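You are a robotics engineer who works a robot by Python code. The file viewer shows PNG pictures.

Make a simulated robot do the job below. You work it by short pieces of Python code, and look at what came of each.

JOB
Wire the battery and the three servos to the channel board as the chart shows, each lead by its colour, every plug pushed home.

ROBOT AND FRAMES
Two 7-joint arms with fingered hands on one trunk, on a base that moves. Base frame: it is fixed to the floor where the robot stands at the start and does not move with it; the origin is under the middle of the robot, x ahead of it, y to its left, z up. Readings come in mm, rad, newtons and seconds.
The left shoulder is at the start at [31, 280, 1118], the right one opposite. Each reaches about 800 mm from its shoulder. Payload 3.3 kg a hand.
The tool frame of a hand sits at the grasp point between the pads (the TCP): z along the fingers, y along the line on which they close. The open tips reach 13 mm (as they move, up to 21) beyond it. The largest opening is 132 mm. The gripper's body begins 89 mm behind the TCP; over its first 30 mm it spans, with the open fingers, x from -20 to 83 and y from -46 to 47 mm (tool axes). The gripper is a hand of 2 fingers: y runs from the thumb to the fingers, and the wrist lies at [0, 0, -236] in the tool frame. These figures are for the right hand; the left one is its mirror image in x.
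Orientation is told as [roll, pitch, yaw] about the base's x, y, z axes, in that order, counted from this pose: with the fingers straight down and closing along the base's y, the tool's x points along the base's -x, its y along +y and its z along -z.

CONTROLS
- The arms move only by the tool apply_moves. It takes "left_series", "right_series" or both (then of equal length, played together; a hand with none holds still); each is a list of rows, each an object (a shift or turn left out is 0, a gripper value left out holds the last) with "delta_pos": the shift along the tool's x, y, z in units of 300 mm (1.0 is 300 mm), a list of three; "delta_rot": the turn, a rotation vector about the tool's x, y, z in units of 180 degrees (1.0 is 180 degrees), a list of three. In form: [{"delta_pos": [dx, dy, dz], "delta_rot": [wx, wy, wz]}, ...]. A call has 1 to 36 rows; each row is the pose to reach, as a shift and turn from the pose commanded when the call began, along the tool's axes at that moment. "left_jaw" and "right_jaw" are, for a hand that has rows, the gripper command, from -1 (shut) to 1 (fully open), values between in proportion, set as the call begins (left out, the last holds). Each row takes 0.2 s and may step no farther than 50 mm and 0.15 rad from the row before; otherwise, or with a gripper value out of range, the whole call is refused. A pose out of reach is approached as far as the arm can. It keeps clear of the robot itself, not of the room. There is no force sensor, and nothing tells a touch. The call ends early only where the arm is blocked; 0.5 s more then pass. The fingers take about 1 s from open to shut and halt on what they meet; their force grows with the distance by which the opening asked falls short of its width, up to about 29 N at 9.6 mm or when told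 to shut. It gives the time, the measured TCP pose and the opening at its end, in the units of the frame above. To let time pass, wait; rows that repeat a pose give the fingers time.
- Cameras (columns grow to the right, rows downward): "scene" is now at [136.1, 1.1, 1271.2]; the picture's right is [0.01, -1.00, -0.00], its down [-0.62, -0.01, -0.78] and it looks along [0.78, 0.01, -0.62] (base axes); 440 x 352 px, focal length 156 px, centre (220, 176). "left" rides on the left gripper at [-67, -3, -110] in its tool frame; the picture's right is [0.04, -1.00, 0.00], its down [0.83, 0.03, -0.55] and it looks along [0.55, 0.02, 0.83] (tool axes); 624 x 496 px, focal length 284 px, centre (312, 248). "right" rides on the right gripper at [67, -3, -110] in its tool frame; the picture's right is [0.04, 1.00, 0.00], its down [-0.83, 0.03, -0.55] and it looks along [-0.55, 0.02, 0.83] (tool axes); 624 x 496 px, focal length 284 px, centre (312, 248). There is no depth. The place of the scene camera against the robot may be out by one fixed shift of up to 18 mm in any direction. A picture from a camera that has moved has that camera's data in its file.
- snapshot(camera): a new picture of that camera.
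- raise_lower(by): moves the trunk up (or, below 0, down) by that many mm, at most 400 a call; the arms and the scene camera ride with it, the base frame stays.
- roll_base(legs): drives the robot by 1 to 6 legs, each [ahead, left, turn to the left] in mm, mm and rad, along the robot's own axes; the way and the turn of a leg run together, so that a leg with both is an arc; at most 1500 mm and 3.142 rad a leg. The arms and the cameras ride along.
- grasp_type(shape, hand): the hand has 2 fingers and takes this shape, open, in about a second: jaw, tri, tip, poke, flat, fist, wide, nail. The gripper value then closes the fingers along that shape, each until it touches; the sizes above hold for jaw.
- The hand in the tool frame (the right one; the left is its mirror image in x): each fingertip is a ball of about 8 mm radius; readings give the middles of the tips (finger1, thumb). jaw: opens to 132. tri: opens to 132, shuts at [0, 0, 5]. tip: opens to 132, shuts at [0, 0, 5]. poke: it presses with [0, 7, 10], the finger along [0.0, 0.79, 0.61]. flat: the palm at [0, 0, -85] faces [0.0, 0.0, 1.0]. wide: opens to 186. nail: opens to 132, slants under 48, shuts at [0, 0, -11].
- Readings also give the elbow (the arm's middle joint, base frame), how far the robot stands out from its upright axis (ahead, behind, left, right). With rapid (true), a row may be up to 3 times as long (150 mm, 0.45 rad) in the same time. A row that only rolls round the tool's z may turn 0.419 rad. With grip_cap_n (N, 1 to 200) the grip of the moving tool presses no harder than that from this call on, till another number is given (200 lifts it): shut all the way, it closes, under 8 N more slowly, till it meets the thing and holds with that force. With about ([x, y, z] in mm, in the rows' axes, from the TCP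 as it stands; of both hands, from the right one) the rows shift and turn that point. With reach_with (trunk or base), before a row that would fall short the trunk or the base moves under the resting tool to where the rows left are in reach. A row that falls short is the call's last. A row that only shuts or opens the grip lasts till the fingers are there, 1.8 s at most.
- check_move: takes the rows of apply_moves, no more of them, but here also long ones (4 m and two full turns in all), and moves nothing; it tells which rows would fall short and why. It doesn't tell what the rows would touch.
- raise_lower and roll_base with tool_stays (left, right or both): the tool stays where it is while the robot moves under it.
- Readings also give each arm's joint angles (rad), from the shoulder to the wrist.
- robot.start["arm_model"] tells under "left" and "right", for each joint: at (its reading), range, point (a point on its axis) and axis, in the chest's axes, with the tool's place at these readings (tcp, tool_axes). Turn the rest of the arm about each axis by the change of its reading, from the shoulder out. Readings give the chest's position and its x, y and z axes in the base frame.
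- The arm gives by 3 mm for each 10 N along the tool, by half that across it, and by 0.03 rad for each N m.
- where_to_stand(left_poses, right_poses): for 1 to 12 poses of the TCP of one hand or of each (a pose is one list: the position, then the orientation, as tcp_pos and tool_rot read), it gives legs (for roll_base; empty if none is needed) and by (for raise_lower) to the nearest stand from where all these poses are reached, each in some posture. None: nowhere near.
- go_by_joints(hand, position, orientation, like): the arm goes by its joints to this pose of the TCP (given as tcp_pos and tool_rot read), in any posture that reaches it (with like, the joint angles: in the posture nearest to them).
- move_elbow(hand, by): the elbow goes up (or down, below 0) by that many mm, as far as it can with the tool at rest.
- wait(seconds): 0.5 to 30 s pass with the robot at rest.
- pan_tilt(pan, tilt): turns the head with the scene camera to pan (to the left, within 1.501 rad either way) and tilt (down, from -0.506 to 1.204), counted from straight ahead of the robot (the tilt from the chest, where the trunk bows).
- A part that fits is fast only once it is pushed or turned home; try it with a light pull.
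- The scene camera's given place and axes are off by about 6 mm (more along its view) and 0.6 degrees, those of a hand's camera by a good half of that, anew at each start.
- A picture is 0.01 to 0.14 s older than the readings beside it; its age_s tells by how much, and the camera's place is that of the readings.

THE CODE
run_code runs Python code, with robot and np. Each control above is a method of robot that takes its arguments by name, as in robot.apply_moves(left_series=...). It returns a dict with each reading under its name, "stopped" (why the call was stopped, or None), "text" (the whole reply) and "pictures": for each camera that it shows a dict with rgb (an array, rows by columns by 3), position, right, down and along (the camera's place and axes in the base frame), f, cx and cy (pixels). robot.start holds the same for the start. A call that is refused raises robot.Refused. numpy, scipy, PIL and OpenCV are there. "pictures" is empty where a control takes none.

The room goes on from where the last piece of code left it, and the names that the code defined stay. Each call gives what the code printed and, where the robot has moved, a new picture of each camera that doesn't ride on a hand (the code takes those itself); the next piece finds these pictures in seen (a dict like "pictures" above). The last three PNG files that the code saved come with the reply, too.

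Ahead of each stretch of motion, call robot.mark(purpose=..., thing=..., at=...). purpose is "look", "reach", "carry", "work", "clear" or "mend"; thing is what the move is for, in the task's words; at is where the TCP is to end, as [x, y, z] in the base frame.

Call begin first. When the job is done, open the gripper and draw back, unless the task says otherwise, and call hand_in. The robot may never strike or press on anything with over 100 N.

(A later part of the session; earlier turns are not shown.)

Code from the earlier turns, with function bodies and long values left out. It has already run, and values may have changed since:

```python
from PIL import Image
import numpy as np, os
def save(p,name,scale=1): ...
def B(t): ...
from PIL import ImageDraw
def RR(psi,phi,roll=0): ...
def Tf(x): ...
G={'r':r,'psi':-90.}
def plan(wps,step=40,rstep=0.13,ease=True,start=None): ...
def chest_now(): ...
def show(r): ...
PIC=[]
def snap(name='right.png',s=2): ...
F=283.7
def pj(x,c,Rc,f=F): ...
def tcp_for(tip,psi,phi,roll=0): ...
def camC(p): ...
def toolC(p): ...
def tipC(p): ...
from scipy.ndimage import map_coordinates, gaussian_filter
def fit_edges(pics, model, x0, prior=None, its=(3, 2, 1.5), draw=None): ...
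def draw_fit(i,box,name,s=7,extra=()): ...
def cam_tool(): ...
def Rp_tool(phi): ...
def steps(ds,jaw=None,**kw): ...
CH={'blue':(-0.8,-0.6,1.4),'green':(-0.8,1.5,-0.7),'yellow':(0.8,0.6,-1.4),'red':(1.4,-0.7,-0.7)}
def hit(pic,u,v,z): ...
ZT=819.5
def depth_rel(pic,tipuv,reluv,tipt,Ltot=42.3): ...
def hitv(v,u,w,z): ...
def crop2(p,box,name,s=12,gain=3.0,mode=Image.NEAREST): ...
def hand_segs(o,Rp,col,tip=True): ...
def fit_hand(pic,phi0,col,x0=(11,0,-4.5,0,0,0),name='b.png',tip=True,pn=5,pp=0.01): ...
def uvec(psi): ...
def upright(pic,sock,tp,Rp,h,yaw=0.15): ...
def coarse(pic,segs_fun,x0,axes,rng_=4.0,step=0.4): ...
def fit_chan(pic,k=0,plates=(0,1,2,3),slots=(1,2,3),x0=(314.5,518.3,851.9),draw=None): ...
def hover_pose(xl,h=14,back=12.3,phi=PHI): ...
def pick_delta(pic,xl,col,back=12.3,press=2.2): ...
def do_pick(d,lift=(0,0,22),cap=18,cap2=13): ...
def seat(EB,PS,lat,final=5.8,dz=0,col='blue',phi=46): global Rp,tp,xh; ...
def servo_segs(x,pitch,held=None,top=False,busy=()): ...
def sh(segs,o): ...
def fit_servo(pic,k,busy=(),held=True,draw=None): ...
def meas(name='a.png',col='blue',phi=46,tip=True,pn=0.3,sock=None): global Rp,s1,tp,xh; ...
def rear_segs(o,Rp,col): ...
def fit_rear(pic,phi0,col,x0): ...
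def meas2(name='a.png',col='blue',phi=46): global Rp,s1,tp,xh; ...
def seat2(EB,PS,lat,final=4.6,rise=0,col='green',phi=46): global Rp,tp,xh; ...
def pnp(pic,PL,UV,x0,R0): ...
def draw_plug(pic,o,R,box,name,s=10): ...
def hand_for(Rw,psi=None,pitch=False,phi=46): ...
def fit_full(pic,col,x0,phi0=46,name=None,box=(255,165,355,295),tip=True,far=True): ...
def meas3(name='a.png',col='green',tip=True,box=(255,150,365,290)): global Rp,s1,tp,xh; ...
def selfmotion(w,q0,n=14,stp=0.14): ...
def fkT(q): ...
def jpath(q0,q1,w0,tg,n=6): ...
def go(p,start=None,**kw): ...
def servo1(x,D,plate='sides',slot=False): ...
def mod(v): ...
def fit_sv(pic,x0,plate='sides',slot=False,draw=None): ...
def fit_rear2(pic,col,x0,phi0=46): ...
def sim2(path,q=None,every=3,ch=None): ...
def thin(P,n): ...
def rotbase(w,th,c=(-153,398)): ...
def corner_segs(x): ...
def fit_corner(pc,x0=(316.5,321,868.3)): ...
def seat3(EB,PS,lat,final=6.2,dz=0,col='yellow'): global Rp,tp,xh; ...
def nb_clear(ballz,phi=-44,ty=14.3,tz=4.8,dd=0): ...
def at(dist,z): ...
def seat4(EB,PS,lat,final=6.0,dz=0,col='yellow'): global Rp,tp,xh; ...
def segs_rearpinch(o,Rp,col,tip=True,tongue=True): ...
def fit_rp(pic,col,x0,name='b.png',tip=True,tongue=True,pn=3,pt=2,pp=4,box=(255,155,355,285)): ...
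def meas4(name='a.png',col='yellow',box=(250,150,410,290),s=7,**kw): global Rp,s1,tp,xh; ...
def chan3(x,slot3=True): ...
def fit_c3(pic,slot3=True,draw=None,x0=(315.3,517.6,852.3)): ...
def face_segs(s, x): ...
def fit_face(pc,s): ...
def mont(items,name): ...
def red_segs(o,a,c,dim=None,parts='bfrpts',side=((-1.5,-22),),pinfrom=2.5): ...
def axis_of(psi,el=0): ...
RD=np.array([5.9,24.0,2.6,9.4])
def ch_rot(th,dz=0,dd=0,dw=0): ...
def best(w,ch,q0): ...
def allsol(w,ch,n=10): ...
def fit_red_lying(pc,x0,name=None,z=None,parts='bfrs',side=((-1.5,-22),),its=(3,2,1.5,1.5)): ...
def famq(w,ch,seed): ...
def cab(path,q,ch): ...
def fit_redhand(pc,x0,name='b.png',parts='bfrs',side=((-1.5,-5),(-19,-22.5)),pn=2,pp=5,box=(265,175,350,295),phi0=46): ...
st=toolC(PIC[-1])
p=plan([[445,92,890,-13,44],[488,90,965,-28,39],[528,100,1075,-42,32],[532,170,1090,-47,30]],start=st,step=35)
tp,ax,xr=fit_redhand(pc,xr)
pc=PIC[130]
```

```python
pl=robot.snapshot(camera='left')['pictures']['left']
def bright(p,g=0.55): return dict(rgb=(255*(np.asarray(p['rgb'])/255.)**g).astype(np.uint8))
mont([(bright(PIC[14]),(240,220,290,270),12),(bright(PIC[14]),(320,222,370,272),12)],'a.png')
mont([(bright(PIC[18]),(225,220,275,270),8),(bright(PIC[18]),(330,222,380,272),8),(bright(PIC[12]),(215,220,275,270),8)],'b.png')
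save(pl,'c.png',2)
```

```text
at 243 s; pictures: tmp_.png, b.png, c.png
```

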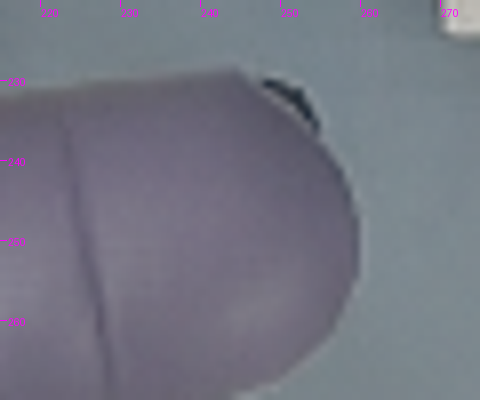

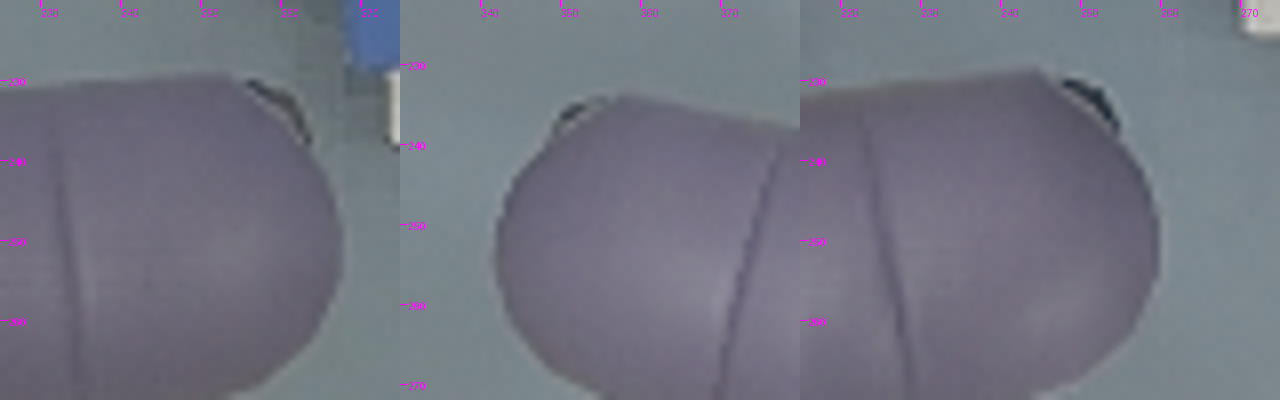

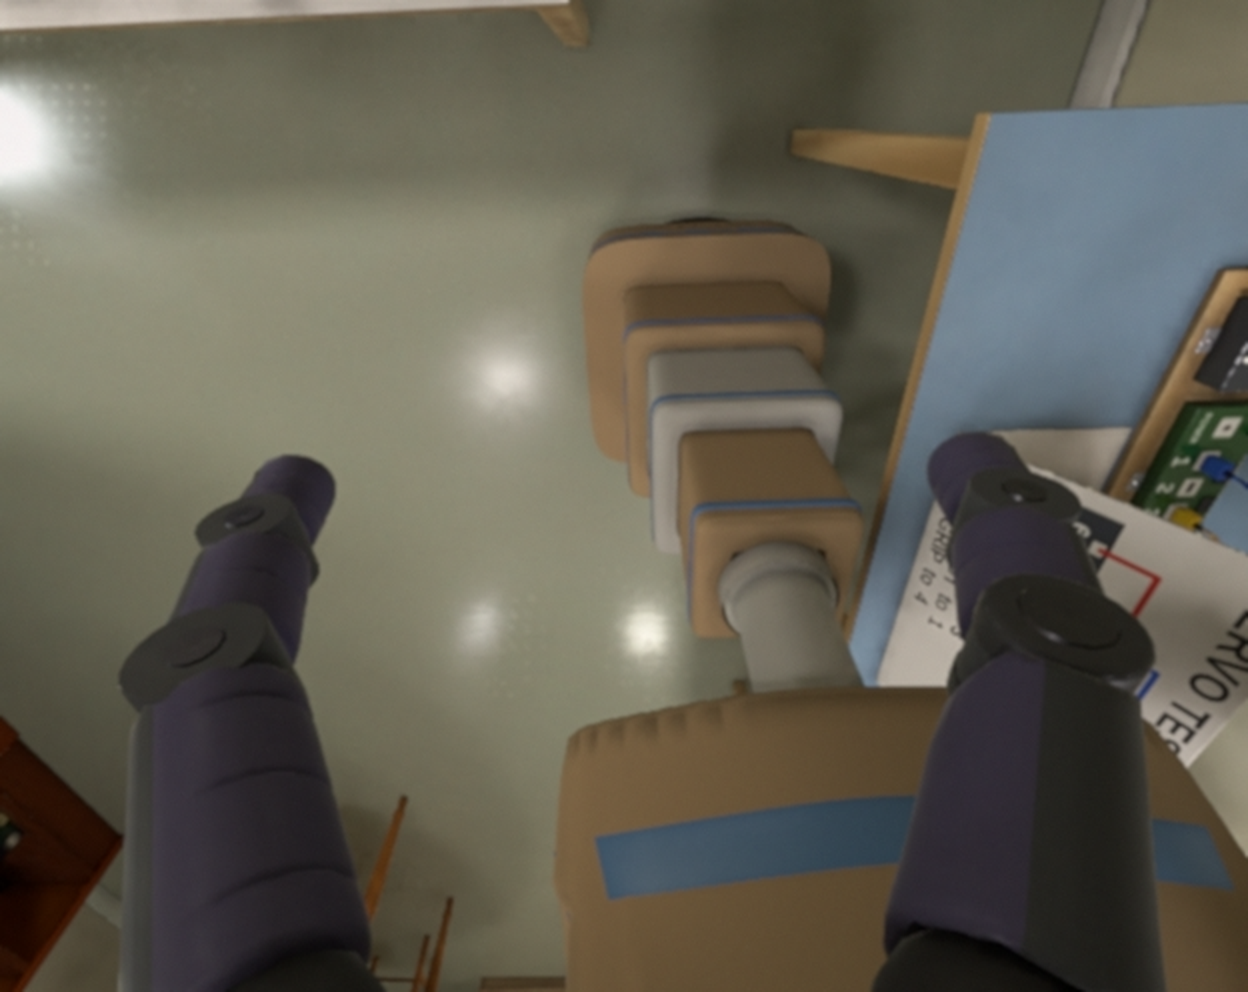

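```python
import io,contextlib
def sleeve_v(pc,col):
    img=np.asarray(pc['rgb']).astype(float);best=[]
    # row where black sleeve ends (darkest run near the centre column)
    prof=img[240:300,300:316].max(2).min(1)
    return prof
rows=[]
for i in (42,43,44,45,46,47,49,50,51,52,53,54,55,56,57,58,59,60,61,62,63):
    rows.append((PIC[i],(285,180,330,295),2.4))
ims=[]
for p_,box,s in rows:
    im=Image.fromarray(bright(p_)['rgb']).crop(box).resize((135,345),Image.BICUBIC);ims.append(im)
M=Image.new('RGB',(135*11,690))
for k,(im,i) in enumerate(zip(ims,(42,43,44,45,46,47,49,50,51,52,53,54,55,56,57,58,59,60,61,62,63))):
    ImageDraw.Draw(im).text((2,2),f"{i} {PIC[i]['r']['clock']} {PIC[i]['r']['right_width']}",fill=(255,255,0));M.paste(im,(135*(k%11),345*(k//11)))
M.save('a.png')
```

```text
at 243 s; pictures: a.png
```

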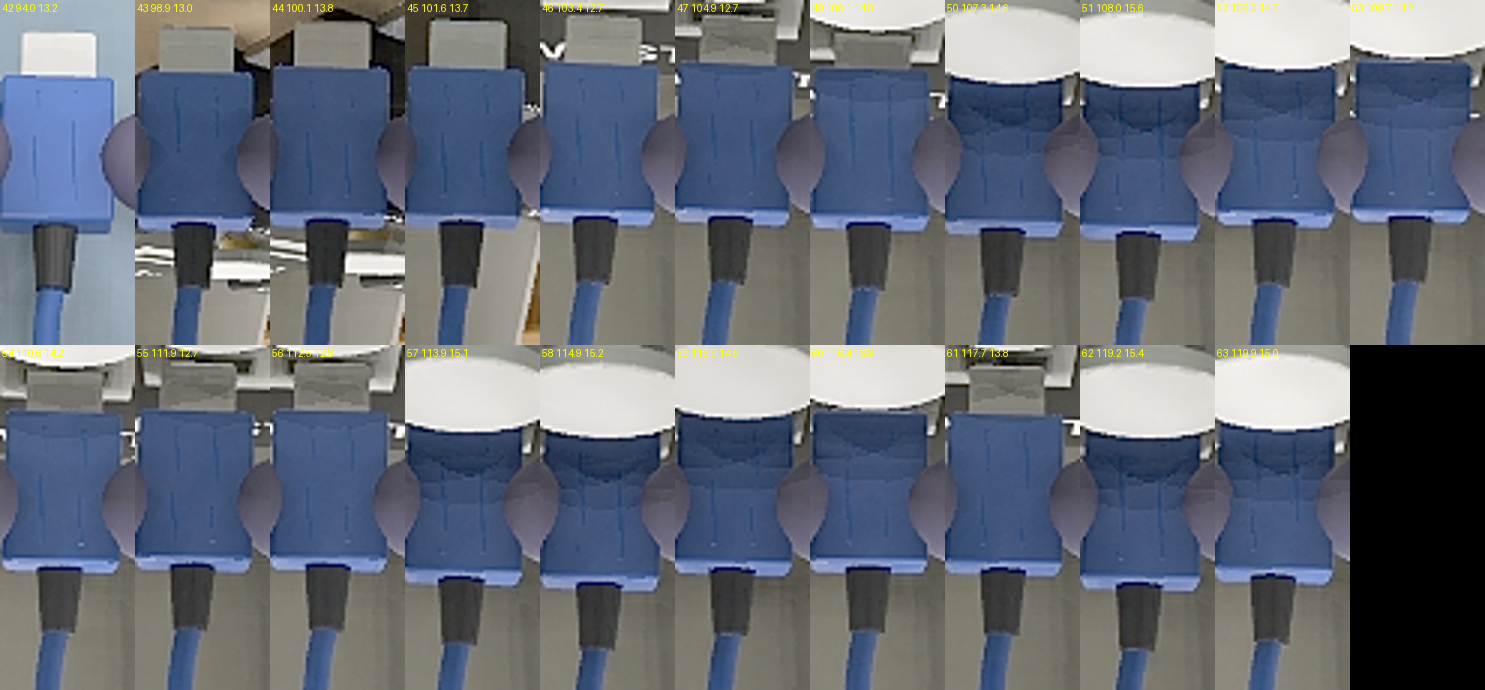

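```python
mont([(PIC[126],(380,0,480,60),7),(PIC[130],(320,85,390,150),7)],'a.png')
for i,uvs in ((126,((50,15),(300,8),(405,5))),(108,()),):
    print([hit(PIC[i],u,v,ZT).round(1) for u,v in uvs])
TN=np.array([0,0,-11.6])
def tcpN(tip,psi,phi,roll=0): return np.r_[np.array(tip,float)-RR(psi,phi,roll)@TN,psi,phi,roll]
def tipN(p): w=toolC(p);return w[:3]+RR(*w[3:])@TN
def wall_pts(w,op=20):
    R=RR(*w[3:]);y=op/2+8.5;P_={}
    for sg in (1,-1):
        P_['ball',sg]=((w[:3]+R@[0,sg*y,-11.6])[0]+9.5)
        for x in (10,-10):
            P_['dip',sg,x]=((w[:3]+R@[x,sg*(y+22),-15.5])[0]+9.5*np.hypot(R[0,1],R[0,2]))
            P_['pip',sg,x]=((w[:3]+R@[x*1.2,sg*(y+32),-48])[0]+12*np.hypot(R[0,1],R[0,2]))
        P_['body',sg]=(w[:3]+R@[83,sg*47,-89])[0]
    P_['cam']=(w[:3]+R@[72,-3,-118])[0]+28
    k=max(P_,key=P_.get);return k,round(P_[k],1)
xl=np.array([591.2,72.8,-18]);c=np.r_[xl[:2],0]-uvec(xl[2])*14.5
ch=chest_now()
for ps in (-18,-10):
  for ph in (46,50,54):
    pk=tcpN([c[0],c[1],828.5],ps,ph);hv=pk+[-25,5,25,0,0,0]
    p=plan([[520,130,980,-35,40],hv,pk],start=toolC(PIC[-1]))
    print(ps,ph,wall_pts(pk));q=sim2(p,every=0);print(q,cab(p[-3:],q,ch))
```

```text
[array([598.9, 251.8, 819.5]), array([599.4,  81.9, 819.5]), array([599.7,   7.2, 819.5])]
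[]
-18 46 (('dip', -1, 10), np.float64(601.0))
worst margin 0.43 clear (22, 'table', 8)
[-0.64  0.77 -1.85  0.46  0.26 -0.52 -0.74] [(34, 11, 2, 130), (24, 9, 3, 100), (13, 9, 3, 78)]
-18 50 (('dip', -1, 10), np.float64(600.7))
worst margin 0.43 clear (20, 'table', 8)
[-0.61  0.75 -1.83  0.46  0.18 -0.58 -0.75] [(21, 10, 3, 123), (8, 9, 3, 94), (-2, 9, 3, 69)]
-18 54 (('dip', -1, 10), np.float64(600.4))
worst margin 0.37 clear (17, 'table', 8)
[-0.59  0.7  -1.8   0.41  0.09 -0.61 -0.74] [(3, 10, 3, 115), (-7, 9, 3, 85), (-19, 9, 3, 54)]
-10 46 (('dip', -1, 10), np.float64(595.4))
worst margin 0.09 clear (22, 'table', 8)
[-0.63  0.59 -2.47  0.18 -0.   -0.58 -0.12] [(27, 9, 3, 36), (11, 9, 3, 34), (0, 9, 3, 42)]
-10 50 (('dip', -1, 10), np.float64(595.2))
worst margin 0.08 clear (20, 'table', 8)
[-0.65  0.55 -2.27  0.11 -0.01 -0.56 -0.3 ] [(9, 10, 2, 20), (0, 10, 2, 22), (-3, 9, 3, 28)]
-10 54 (('dip', -1, 10), np.float64(594.9))
worst margin 0.0 clear (13, 'chart', 8)
[-0.67  0.5  -2.09  0.03 -0.01 -0.55 -0.46] [(-4, 10, 2, 4), (-15, 10, 2, 10), (-9, 9, 3, 19)]
at 243 s; pictures: tmp_.png, a.png
```

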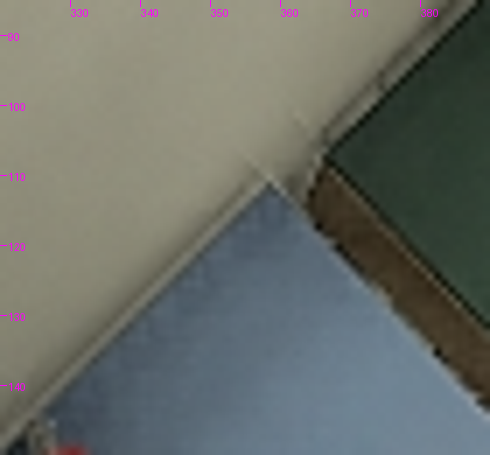

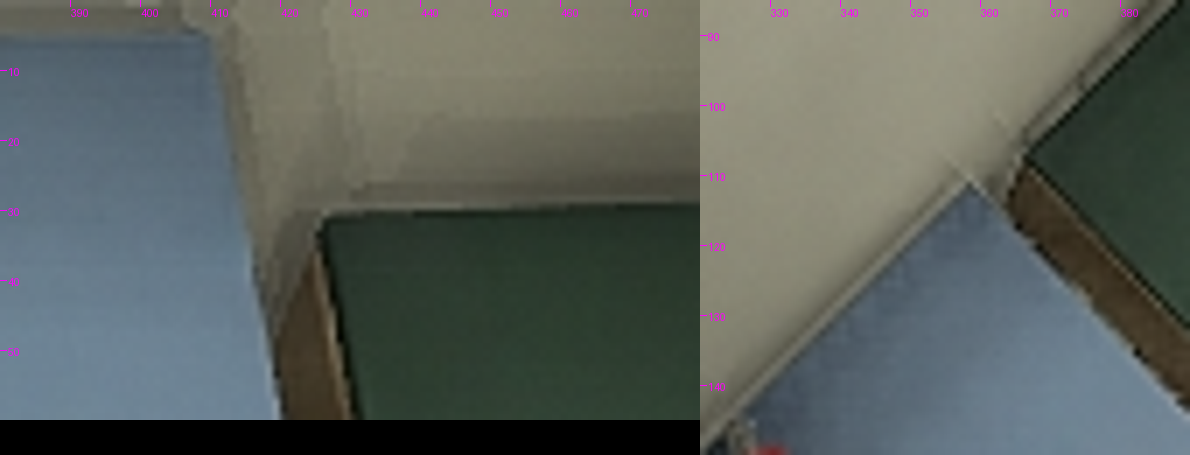

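```python
sc=seen['scene'] if 'scene' in seen else robot.snapshot(camera='scene')['pictures']['scene']
mont([(sc,(270,190,330,260),9),(pl,(520,0,600,70),9)],'a.png')
def hitg(p,u,v,z):
    d=np.array(p['along'])+np.array(p['right'])*(u-p['cx'])/p['f']+np.array(p['down'])*(v-p['cy'])/p['f'];c=np.array(p['position']);return Tf(c+d*(z-c[2])/d[2])
c=np.r_[xl[:2],0]-uvec(xl[2])*15
for dz in (-50,-100):
 ch=ch_rot(0,dz=dz)
 for ps in (-14,-10):
  for ph in (46,50):
    pk=tcpN([c[0],c[1],828.5],ps,ph);hv=pk+[-15,3,25,0,0,0]
    p=plan([[530,120,940,-35,40],hv,pk],start=toolC(PIC[-1])+[0,0,dz,0,0,0])
    print(dz,ps,ph,wall_pts(pk,19));q=sim2(p,every=0,ch=ch);print(q,cab(p[-3:],q,ch))
```

```text
-50 -14 46 (('dip', -1, 10), np.float64(597.6))
worst margin 0.48 clear (22, 'table', 7)
[-0.67  0.97 -1.92  0.85  0.46 -0.75 -0.87] [(44, 11, 2, 108), (34, 9, 3, 90), (25, 9, 3, 80)]
-50 -14 50 (('dip', -1, 10), np.float64(597.4))
worst margin 0.49 clear (20, 'table', 7)
[-0.64  0.96 -1.9   0.86  0.37 -0.82 -0.86] [(32, 11, 2, 105), (20, 9, 3, 86), (11, 9, 3, 76)]
-50 -10 46 (('dip', -1, 10), np.float64(594.9))
worst margin 0.46 clear (22, 'table', 7)
[-0.7   0.93 -1.95  0.77  0.51 -0.77 -0.9 ] [(47, 11, 2, 105), (37, 9, 3, 86), (27, 9, 3, 76)]
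-50 -10 50 (('dip', -1, 10), np.float64(594.6))
worst margin 0.48 clear (20, 'table', 7)
[-0.67  0.91 -1.92  0.79  0.43 -0.85 -0.9 ] [(36, 11, 2, 103), (24, 9, 3, 82), (14, 9, 3, 72)]
-100 -14 46 (('dip', -1, 10), np.float64(597.6))
worst margin 0.43 clear (22, 'table', 6)
[-0.7   1.11 -2.    1.08  0.64 -0.85 -0.96] [(44, 11, 2, 72), (37, 8, 4, 63), (26, 8, 4, 59)]
-100 -14 50 (('dip', -1, 10), np.float64(597.4))
worst margin 0.44 clear (20, 'table', 6)
[-0.67  1.1  -1.97  1.11  0.55 -0.92 -0.95] [(32, 11, 2, 71), (24, 9, 3, 61), (15, 8, 4, 57)]
-100 -10 46 (('dip', -1, 10), np.float64(594.9))
worst margin 0.4 clear (22, 'table', 7)
[-0.73  1.07 -2.02  1.02  0.7  -0.88 -1.  ] [(50, 11, 2, 68), (36, 8, 4, 60), (27, 8, 4, 56)]
-100 -10 50 (('dip', -1, 10), np.float64(594.6))
worst margin 0.43 clear (20, 'table', 7)
[-0.7   1.06 -2.    1.04  0.62 -0.95 -0.99] [(39, 11, 2, 66), (26, 8, 4, 58), (17, 8, 4, 54)]
at 243 s; pictures: tmp_.png, a.png
```

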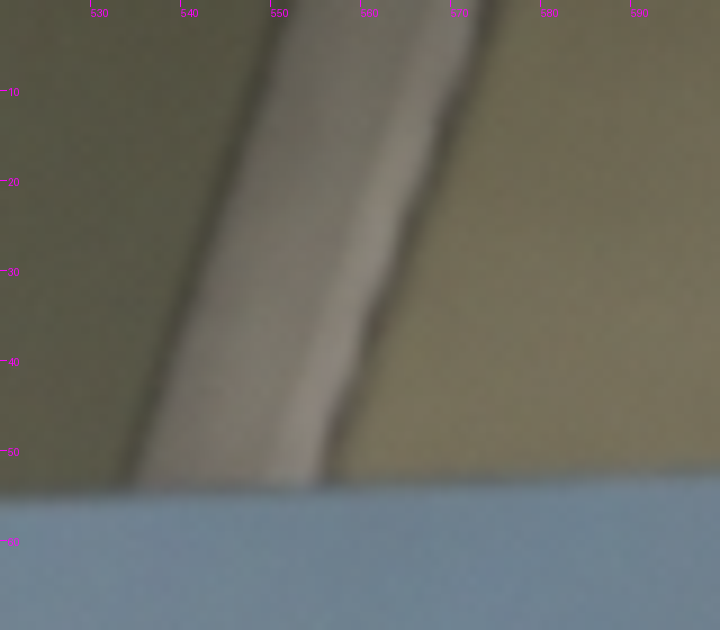

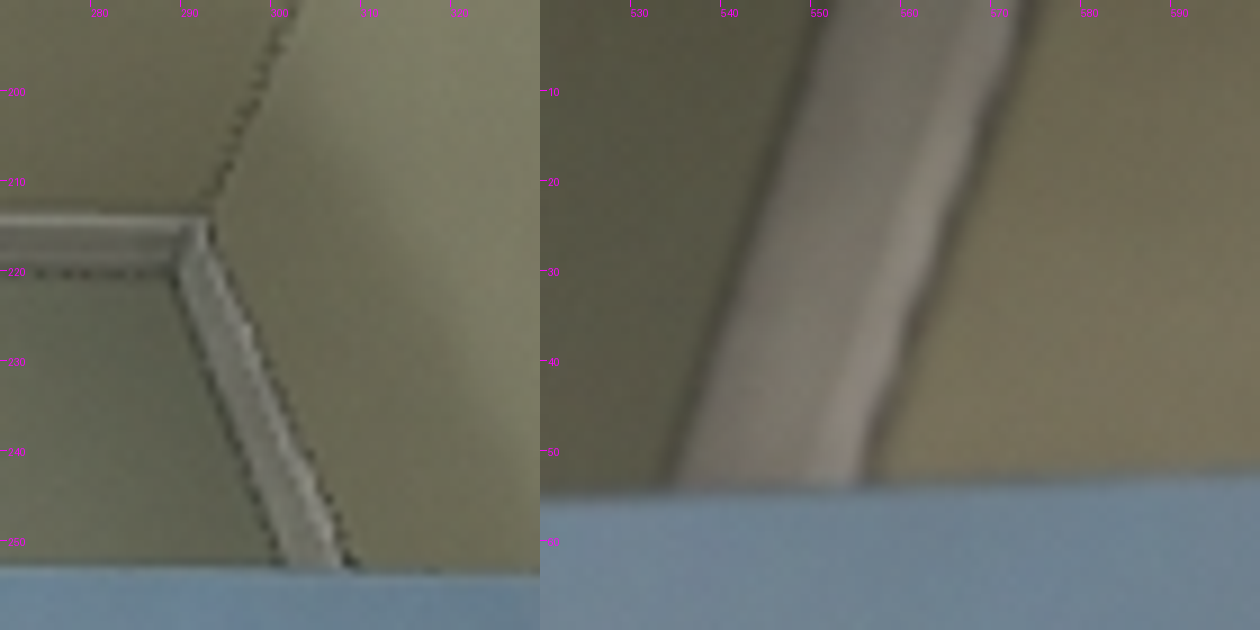

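```python
for u,v in ((289.5,220),(301.5,252)): print('scene floor',hitg(sc,u,v,0).round())
for u,v in ((293.5,214),(308,252)): print('scene top',hitg(sc,u,v,80).round())
for u,v in ((550.5,0),(534.5,53)): print('left floor',hitg(pl,u,v,0).round())
for u,v in ((574,0),(555.5,53)): print('left top',hitg(pl,u,v,80).round())
print(hitg(sc,261,253.5,ZT).round(),hitg(sc,403,253.5,ZT).round())
```

```text
scene floor [ 626. 1626.    0.]
scene floor [ 620. 1260.    0.]
scene top [ 657. 1649.   80.]
scene top [ 638. 1221.   80.]
left floor [ 593. 1000.    0.]
left floor [598. 836.   0.]
left top [624. 988.  80.]
left top [626. 834.  80.]
[ 23. 849. 820.] [642. 858. 820.]
at 243 s; pictures: none, as the robot has not moved
```

```python
pk=tcpN([c[0],c[1],828.5],-14,47);hv=pk+[-10,2,20,0,0,0]
robot.mark(purpose='mend',thing='red lead, fallen plug',at=list(B(hv[:3])))
r=robot.grasp_type(shape='nail',hand='right');G['r']=r;show(r)
r=robot.raise_lower(by=-50);G['r']=r;show(r)
pc=snap(None);s0=toolC(pc);print(s0.round(1))
p=plan([[535,120,930,-32,41],hv],start=s0,step=35);sim2(p,every=0);print([wall_pts(w,130 if i<2 else 70 if i<4 else 20) for i,w in enumerate(p)])
r=go(p,jaw=20)
pc=snap('right.png');print(toolC(pc).round(1),tipN(pc).round(1),r['right_fingertips'])
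xl=fit_red_lying(pc,xl,'a.png',side=((-1.5,-7),(-17,-22)))
```

```text
t 243.8 stop None pose [ 532.7  172.5 1089.1  -47.3   30.3   -0.2] w 122.8 q [-0.71  1.95 -2.07  1.9   0.81 -0.21 -0.79] elb [ 406.3  471.1 1431.1] chest [-147.7  404.4 1355.6]
t 245.2 stop None pose [ 531.7  170.5 1040.5  -47.2   30.3   -0.1] w 131.5 q [-0.56  1.98 -2.15  1.9   0.74 -0.19 -0.83] elb [ 405.8  459.5 1397.5] chest [-148.   403.9 1308.3]
PIC 131
[ 530.6  169.7 1041.4  -47.2   30.3    0. ]
worst margin 0.47 clear (37, 'wall', 7)
[(('dip', -1, 10), np.float64(604.7)), (('dip', -1, 10), np.float64(600.3)), (('dip', -1, 10), np.float64(577.8)), (('dip', -1, 10), np.float64(574.7)), (('dip', -1, 10), np.float64(563.9)), (('dip', -1, 10), np.float64(571.6)), (('dip', -1, 10), np.float64(582.0)), (('dip', -1, 10), np.float64(587.7))]
t 247.9 stop None pose [575.8  79.  840.2 -14.   47.   -0.1] w 18.6 q [-0.61  1.03 -2.03  0.99  0.49 -0.86 -0.87] elb [ 367.5  316.4 1174.2] chest [-148.5  402.9 1309.1]
PIC 132
[575.7  78.6 839.4 -13.9  46.9  -0.1] [567.5  80.6 847.4] [[1.0, 14.0, -13.0], [0.4, -19.3, -11.4]]
red [591.9   73.72 -18.17] [0.05 0.09 0.35] 0.36
at 248 s; pictures: scene, right.png, a.png
```

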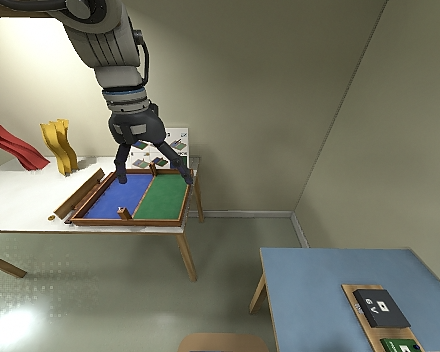

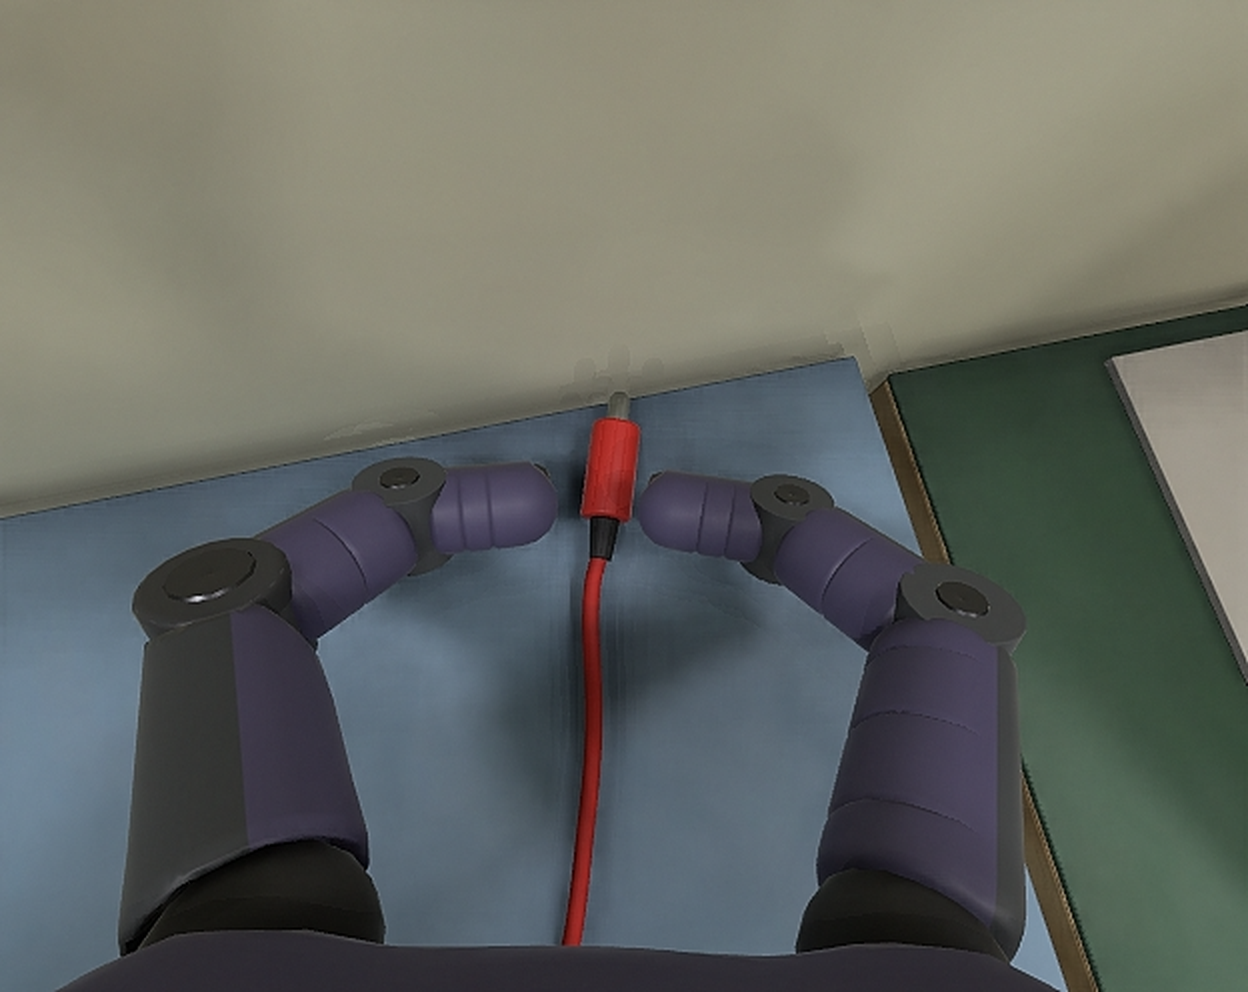

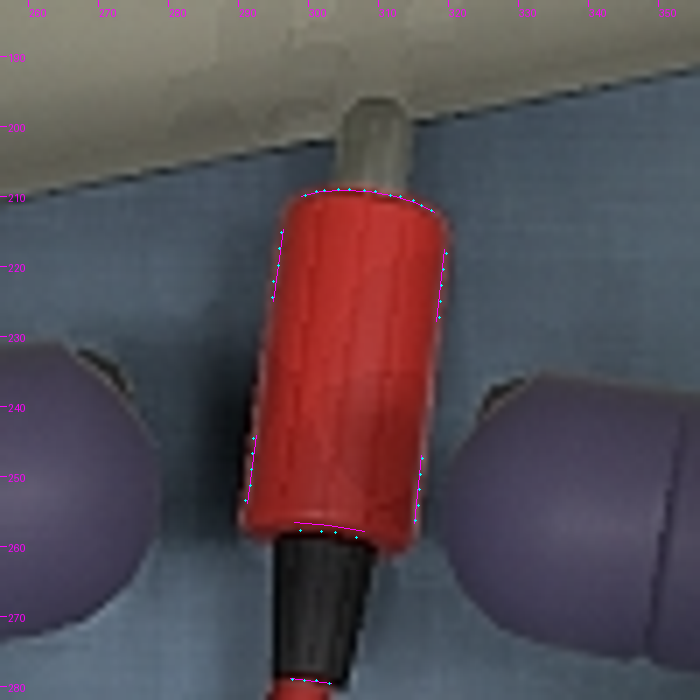

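```python
def fit_red_z(pc,x0,parts='bfrs',side=((-1.5,-22),)):
    cam=camC(pc)
    x,sd,e=fit_edges([(pc,cam)],lambda x:[red_segs(np.r_[x[:2],x[3]],axis_of(x[2]),cam[0],parts=parts,side=side)],np.r_[x0,ZT+5.9],its=(2,1.5,1.5));print('z-free',x.round(2),sd.round(2),round(e,2));return x
for i,x0 in ((126,[437.7,90.7,-.5]),(127,[437.4,91.9,-.5]),(132,xl)): xz=fit_red_z(PIC[i],x0)
TN=np.array([0.4,-2.0,-11.8])
st=toolC(PIC[-1]);c=np.r_[xz[:2],0]-uvec(xz[2])*14.5
pk=tcpN([c[0],c[1],xz[3]+2.0],-16,47);print(pk-st,wall_pts(pk,22))
```

```text
z-free [437.61  90.69  -0.46 825.8 ] [0.15 0.08 0.36 0.51] 0.23
z-free [437.    91.89  -0.41 826.55] [0.13 0.07 0.31 0.39] 0.24
z-free [591.33  73.86 -18.16 827.14] [0.19 0.08 0.32 0.52] 0.28
[  9.32  -4.41 -18.64  -2.12   0.08   0.09] (('dip', -1, 10), np.float64(599.3))
at 248 s; pictures: none, as the robot has not moved
```

```python
pk=tcpN([c[0],c[1],xz[3]+1.5],-16,47)
p=np.array([st+(pk-st)*np.array([g,g,f,1,1,1]) for g,f in ((0.9,0.45),(1,0.8),(1,1))])
robot.mark(purpose='mend',thing='red lead, fallen plug',at=list(B(pk[:3])))
r=go(p,jaw=23)
pc=snap(None);print(tipN(pc).round(2),r['right_fingertips'])
def fit_rn(pc,x0,name='b.png',parts='bfrs',side=((-1.5,-6),(-21,-23)),pn=2,pp=5,box=(255,190,355,320),phi0=47,its=(3,2,1.5,1.5)):
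    R0p=Rp_tool(phi0);x0=np.array(x0,float);cam=cam_tool();T0=np.array([0,0,-11.8])
    def pose(x): return T0+R0p@x[:3],R0p@axis_of(x[3],x[4])
    x1=x0.copy();x1[:3]+=R0p.T@coarse2(pc,cam,lambda d:red_segs(pose(x0)[0]+d,pose(x0)[1],cam[0],parts=parts,side=side),R0p[:,0],R0p[:,1])
    x,sd,e=fit_edges([(pc,cam)],lambda x:[red_segs(*pose(x),cam[0],parts=parts,side=side)],x1,prior=lambda x:np.r_[(x[2]-x0[2])/pn,(x[4]-x0[4])/pp],its=its)
    if name: draw_fit(0,box,name,7)
    o,a=pose(x);print('in hand',x.round(2),'sd',sd.round(2),'e',round(e,2));return o+a*RD[3],a,x
def coarse2(pc,cam,fun,e1,e2,rng_=3.5,step=0.5):
    g=gaussian_filter(np.asarray(pc['rgb']).astype(float)@np.array(CH['red']),0.7);P0=[];N0=[]
    for A_,B_,o in fun(np.zeros(3)):
        a=pj(A_,*cam);b=pj(B_,*cam);t=(b-a)/np.linalg.norm(b-a)
        for s in np.linspace(.15,.85,max(2,int(np.linalg.norm(b-a)/3))): P0.append(A_+s*(B_-A_));N0.append([-t[1],t[0]])
    P0=np.array(P0);N0=np.array(N0);best=(-1,None);c,Rc=cam
    for i in np.arange(-rng_,rng_+.01,step):
        for j in np.arange(-rng_,rng_+.01,step):
            d=i*e1+j*e2;q=(P0+d-c)@Rc;uv=np.array([312,248])+F*q[:,:2]/q[:,2:]-0.5
            f=lambda s:map_coordinates(g,[(uv+s*N0)[:,1],(uv+s*N0)[:,0]],order=1,mode='nearest')
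            sc=np.minimum(np.abs(f(1)-f(-1)),60).sum()
            if sc>best[0]: best=(sc,d)
    return best[1]
tp,ax,xr=fit_rn(pc,[14.5,1.5,-3,-2,0],side=((-1.5,-22),))
```

```text
t 248.8 stop None pose [586.3  74.8 821.4 -15.7  46.9  -0.1] w 21.5 q [-0.62  0.97 -1.97  0.85  0.39 -0.75 -0.79] elb [ 355.4  306.9 1164.4] chest [-148.5  402.8 1309.1]
PIC 133
[577.55  78.69 829.34] [[-0.2, 19.7, -11.7], [0.2, -20.3, -11.0]]
in hand [14.21  0.13 -3.09 -2.56  0.87] sd [0.19 0.07 0.35 0.29 1.27] e 0.31
at 249 s; pictures: scene, b.png
```

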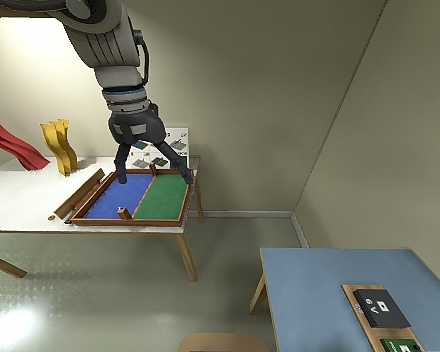

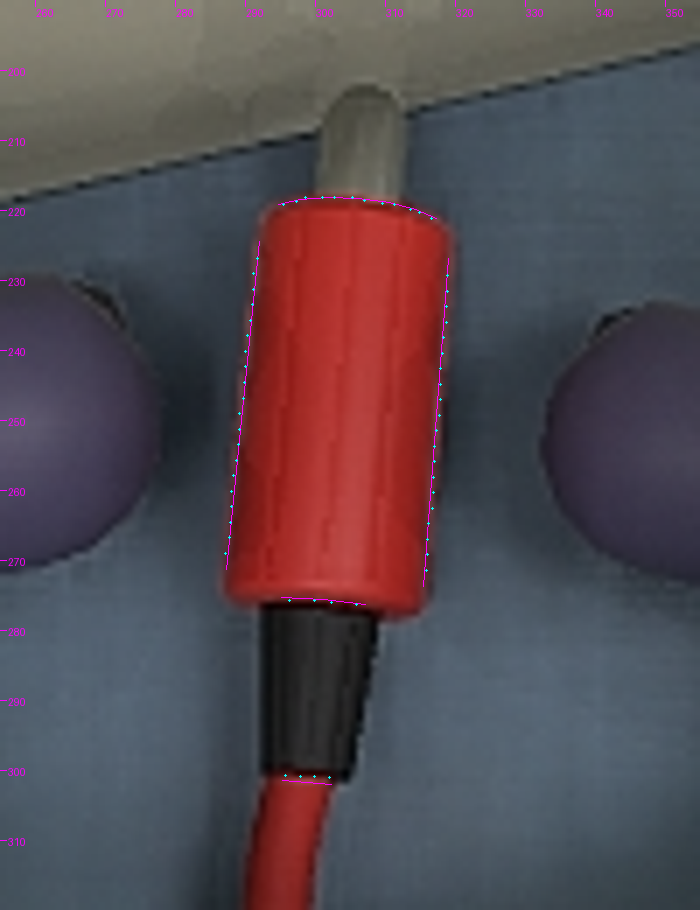

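```python
r=steps([[0,0,-0.5],[0,0,-0.5],[0,0,-0.5]],jaw=0,grip_cap_n=9)
pc=snap(None);print(tipN(pc).round(2),r['right_fingertips'])
tp,ax,xr=fit_rn(pc,xr)
def gap_px(pc,v0=235,v1=270):
    img=np.asarray(pc['rgb']).astype(float);g=img@np.array(CH['red']);out=[]
    for v in range(v0,v1):
        row=g[v,275:335];th=0.5*(row.max()+np.percentile(row,15));idx=np.where(row>th)[0]
        if len(idx)<4: continue
        a,b=idx[0],idx[-1]
        if a==0 or b==len(row)-1: continue
        out.append((b+(row[b]-th)/(row[b]-row[b+1])-(a-(row[a]-th)/(row[a]-row[a-1])),v))
    return np.round(min(out),2)
print('gap',gap_px(pc),gap_px(PIC[128],222,245),gap_px(PIC[129],222,245))
```

```text
t 249.9 stop None pose [585.6  75.4 822.  -16.   46.8  -0.2] w 9.8 q [-0.62  0.97 -1.97  0.85  0.39 -0.75 -0.79] elb [ 355.4  306.9 1164.4] chest [-148.6  402.9 1309.1]
PIC 134
[577.1   80.24 829.44] [[-0.3, 10.5, -10.7], [0.6, -13.1, -11.7]]
in hand [15.    0.73 -3.01 -2.43  3.36] sd [0.13 0.11 0.29 0.4  1.2 ] e 0.29
gap [ 21.2 252. ] [ 18.27 231.  ] [ 14.17 232.  ]
at 250 s; pictures: scene, b.png
```

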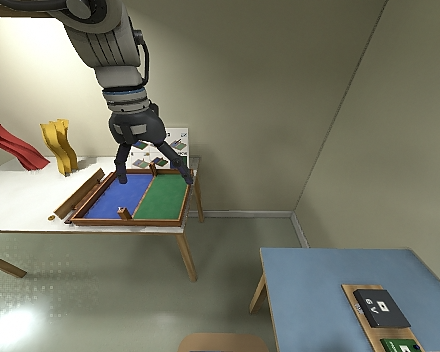

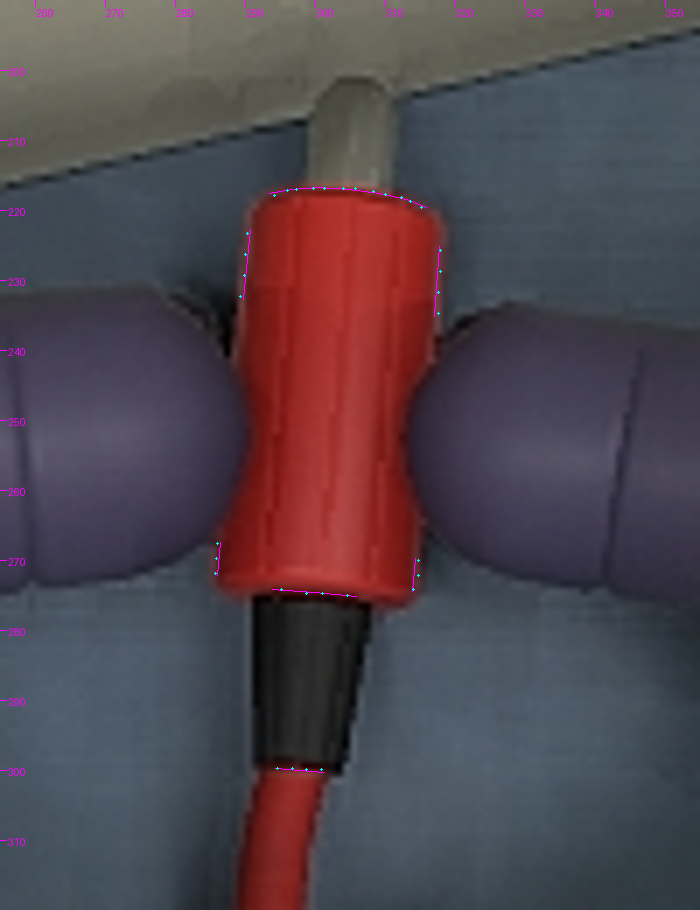

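```python
robot.mark(purpose='carry',thing='red lead, first plug to the battery',at=list(B(tcpN([315,646.5,895],-20,-43)[:3])))
r=steps([[0,0,3],[0,0,9],[-2,1,17],[-7,2,25],[-14,4,33]])
pc=snap(None);print(tipN(pc).round(2),r['right_fingertips'])
tp,ax,xr=fit_rn(pc,xr);print('gap',gap_px(pc))
```

```text
t 251.4 stop None pose [571.8  79.  854.1 -15.9  46.9  -0.2] w 8.6 q [-0.56  1.09 -2.09  1.11  0.52 -0.89 -0.86] elb [ 376.2  328.3 1185.2] chest [-148.5  402.9 1309.5]
PIC 135
[561.43  83.24 862.49] [[-0.3, 10.5, -10.7], [0.5, -12.8, -12.5]]
in hand [15.47  0.52 -3.4  -1.23  5.64] sd [0.1  0.12 0.32 0.45 1.17] e 0.3
gap [ 19.88 251.  ]
at 251 s; pictures: scene, b.png
```

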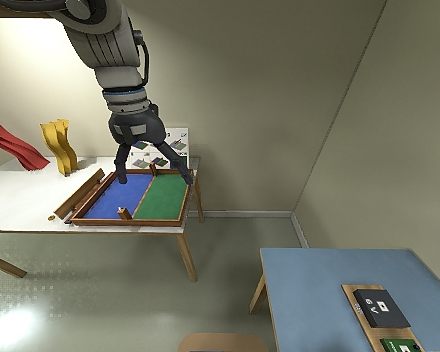

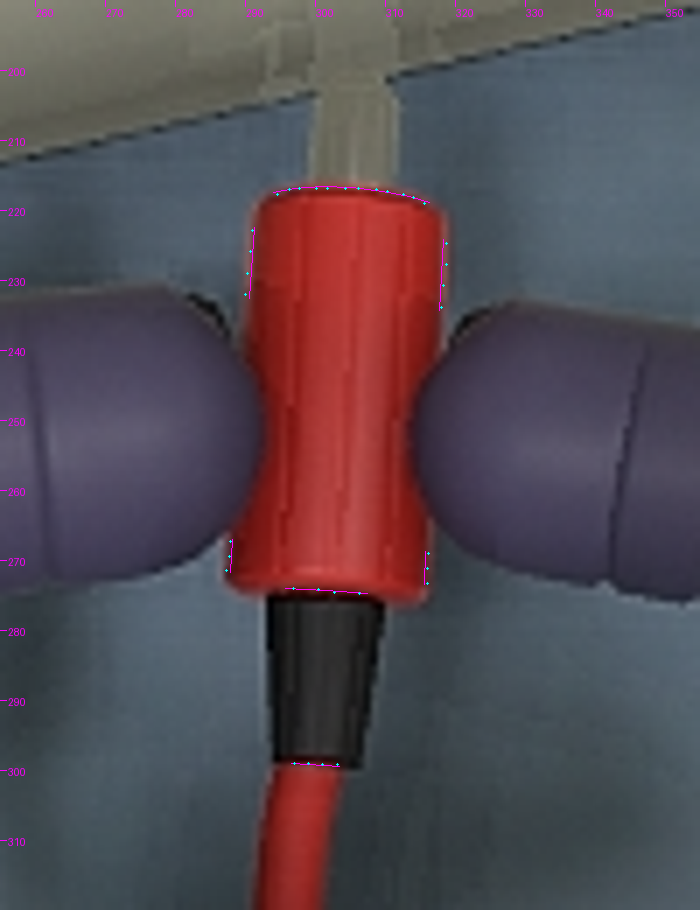

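```python
st=toolC(PIC[-1])
p=plan([[552,88,920,-24,44],[545,100,1000,-35,40]],start=st,step=35);sim2(p,every=0);print(len(p))
r=go(p)
pc=snap('right.png');print(r['right_fingertips']);tp,ax,xr=fit_rn(pc,xr);print('gap',gap_px(pc))
```

```text
worst margin 0.44 clear (47, 'wall', 4)
5
t 253.0 stop None pose [547.8  96.2 998.6 -35.1  39.9   0.1] w 7.7 q [-0.62  1.58 -2.23  1.71  0.89 -0.62 -0.94] elb [ 420.3  400.  1306.4] chest [-148.2  403.2 1309.5]
PIC 136
[[-0.3, 10.5, -10.7], [0.5, -12.8, -12.5]]
in hand [15.53  0.5  -2.94 -0.06  8.02] sd [0.08 0.13 0.35 0.42 1.11] e 0.27
gap [ 17.96 251.  ]
at 253 s; pictures: scene, right.png, b.png
```

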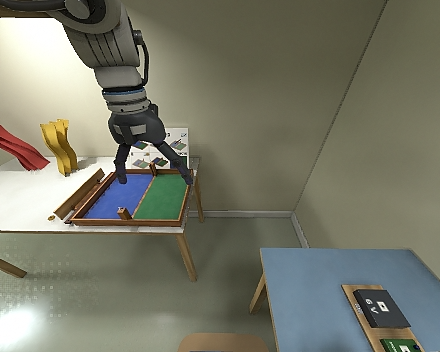

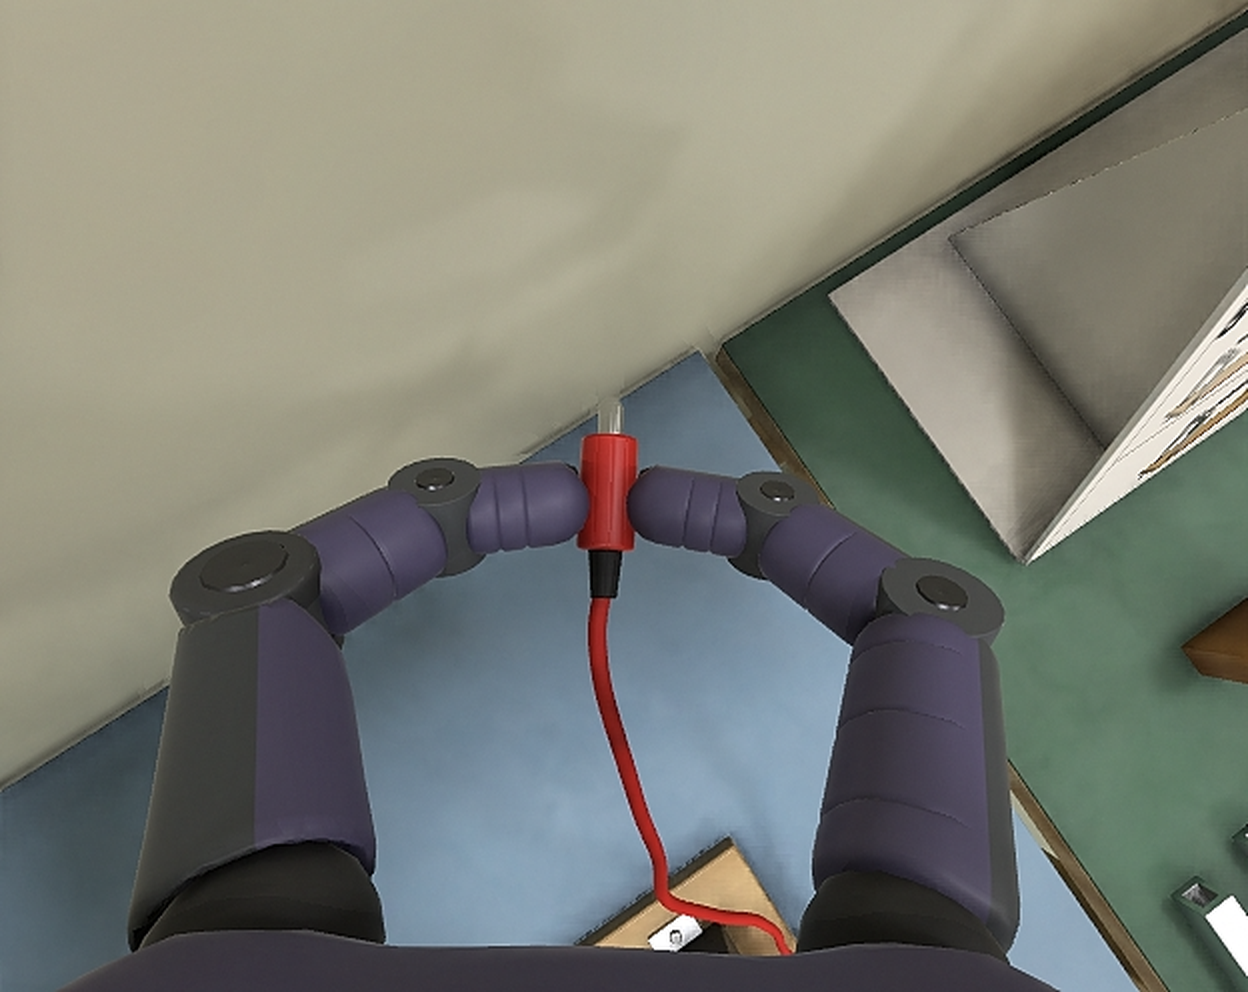

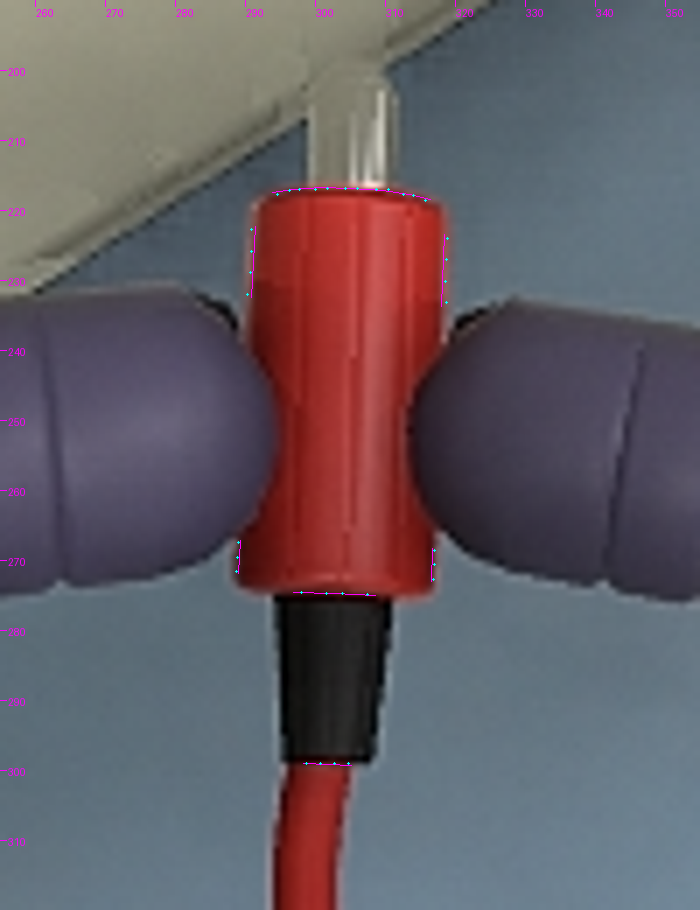

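```python
for k in range(4):
    s_=robot.snapshot(camera='right');pp_=s_['pictures']['right'];print(s_.get('clock'),gap_px(pp_),s_.get('right_width'))
mont([(bright(PIC[135]),(275,220,335,262),11),(bright(pp_),(275,220,335,262),11)],'a.png')
for uv in ((303,300),(298,320),(310,380),(333,450),(380,460),(396,476)):
    c_,Rc_=camC(PIC[-1]);print(uv,[hit(PIC[-1],*uv,z).round() for z in (825,900)])
```

```text
None [ 17.9 251. ] None
None [ 17.88 251.  ] None
None [ 17.94 251.  ] None
None [ 17.99 251.  ] None
(303, 300) [array([514., 121., 825.]), array([518., 117., 900.])]
(298, 320) [array([500., 136., 825.]), array([507., 129., 900.])]
(310, 380) [array([443., 158., 825.]), array([465., 145., 900.])]
(333, 450) [array([375., 175., 825.]), array([414., 158., 900.])]
(380, 460) [array([342., 141., 825.]), array([389., 133., 900.])]
(396, 476) [array([321., 137., 825.]), array([373., 129., 900.])]
at 253 s; pictures: tmp_.png, a.png
```

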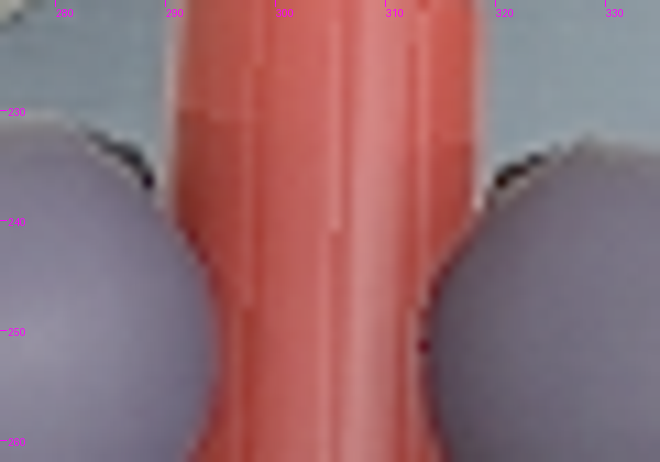

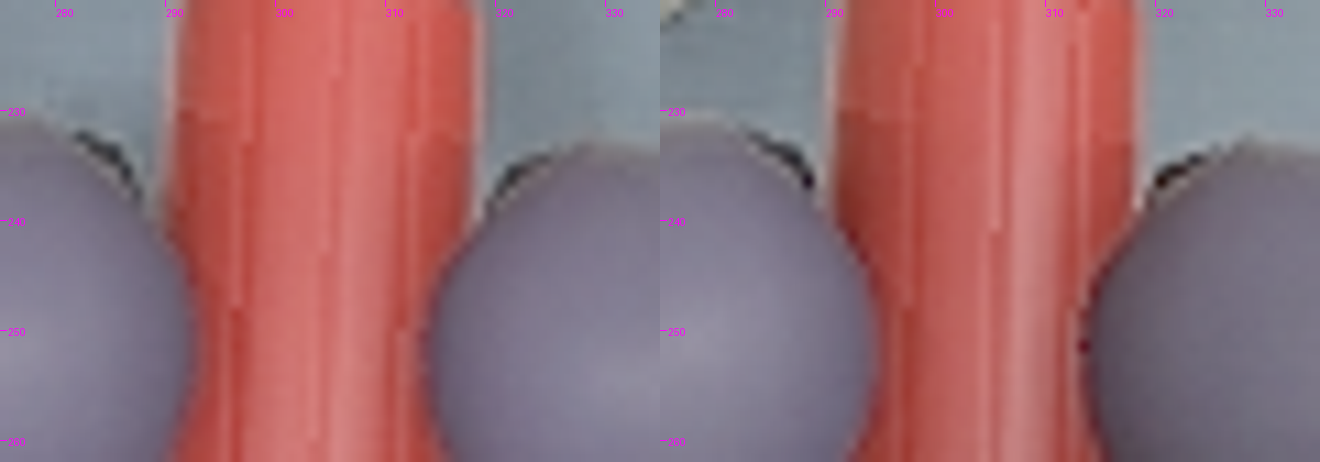

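```python
st=toolC(PIC[-1])
p=plan([[545,115,1075,-43,35],[545,220,1085,-48,32],[535,400,1030,-50,28]],start=st,step=42);sim2(p,every=0);print(len(p))
r=go(p)
pc=snap('right.png');print(r['right_fingertips'])
if r['right_width']>3: tp,ax,xr=fit_rn(pc,xr);print('gap',gap_px(pc))
```

```text
worst margin 0.13 clear (30, 'wall', 4)
10
t 256.1 stop None pose [ 535.8  400.9 1031.   -50.    28.1   -0. ] w 6.7 q [-0.72  2.47 -1.28  2.03  0.07  0.09 -0.36] elb [ 329.2  571.2 1462.1] chest [-147.8  404.7 1306.7]
PIC 137
[[-0.3, 10.5, -10.7], [0.5, -12.8, -12.5]]
in hand [16.14  0.93 -2.02  1.07 13.89] sd [0.09 0.1  0.52 0.35 1.11] e 0.23
gap [ 16.86 253.  ]
at 256 s; pictures: scene, right.png, b.png
```

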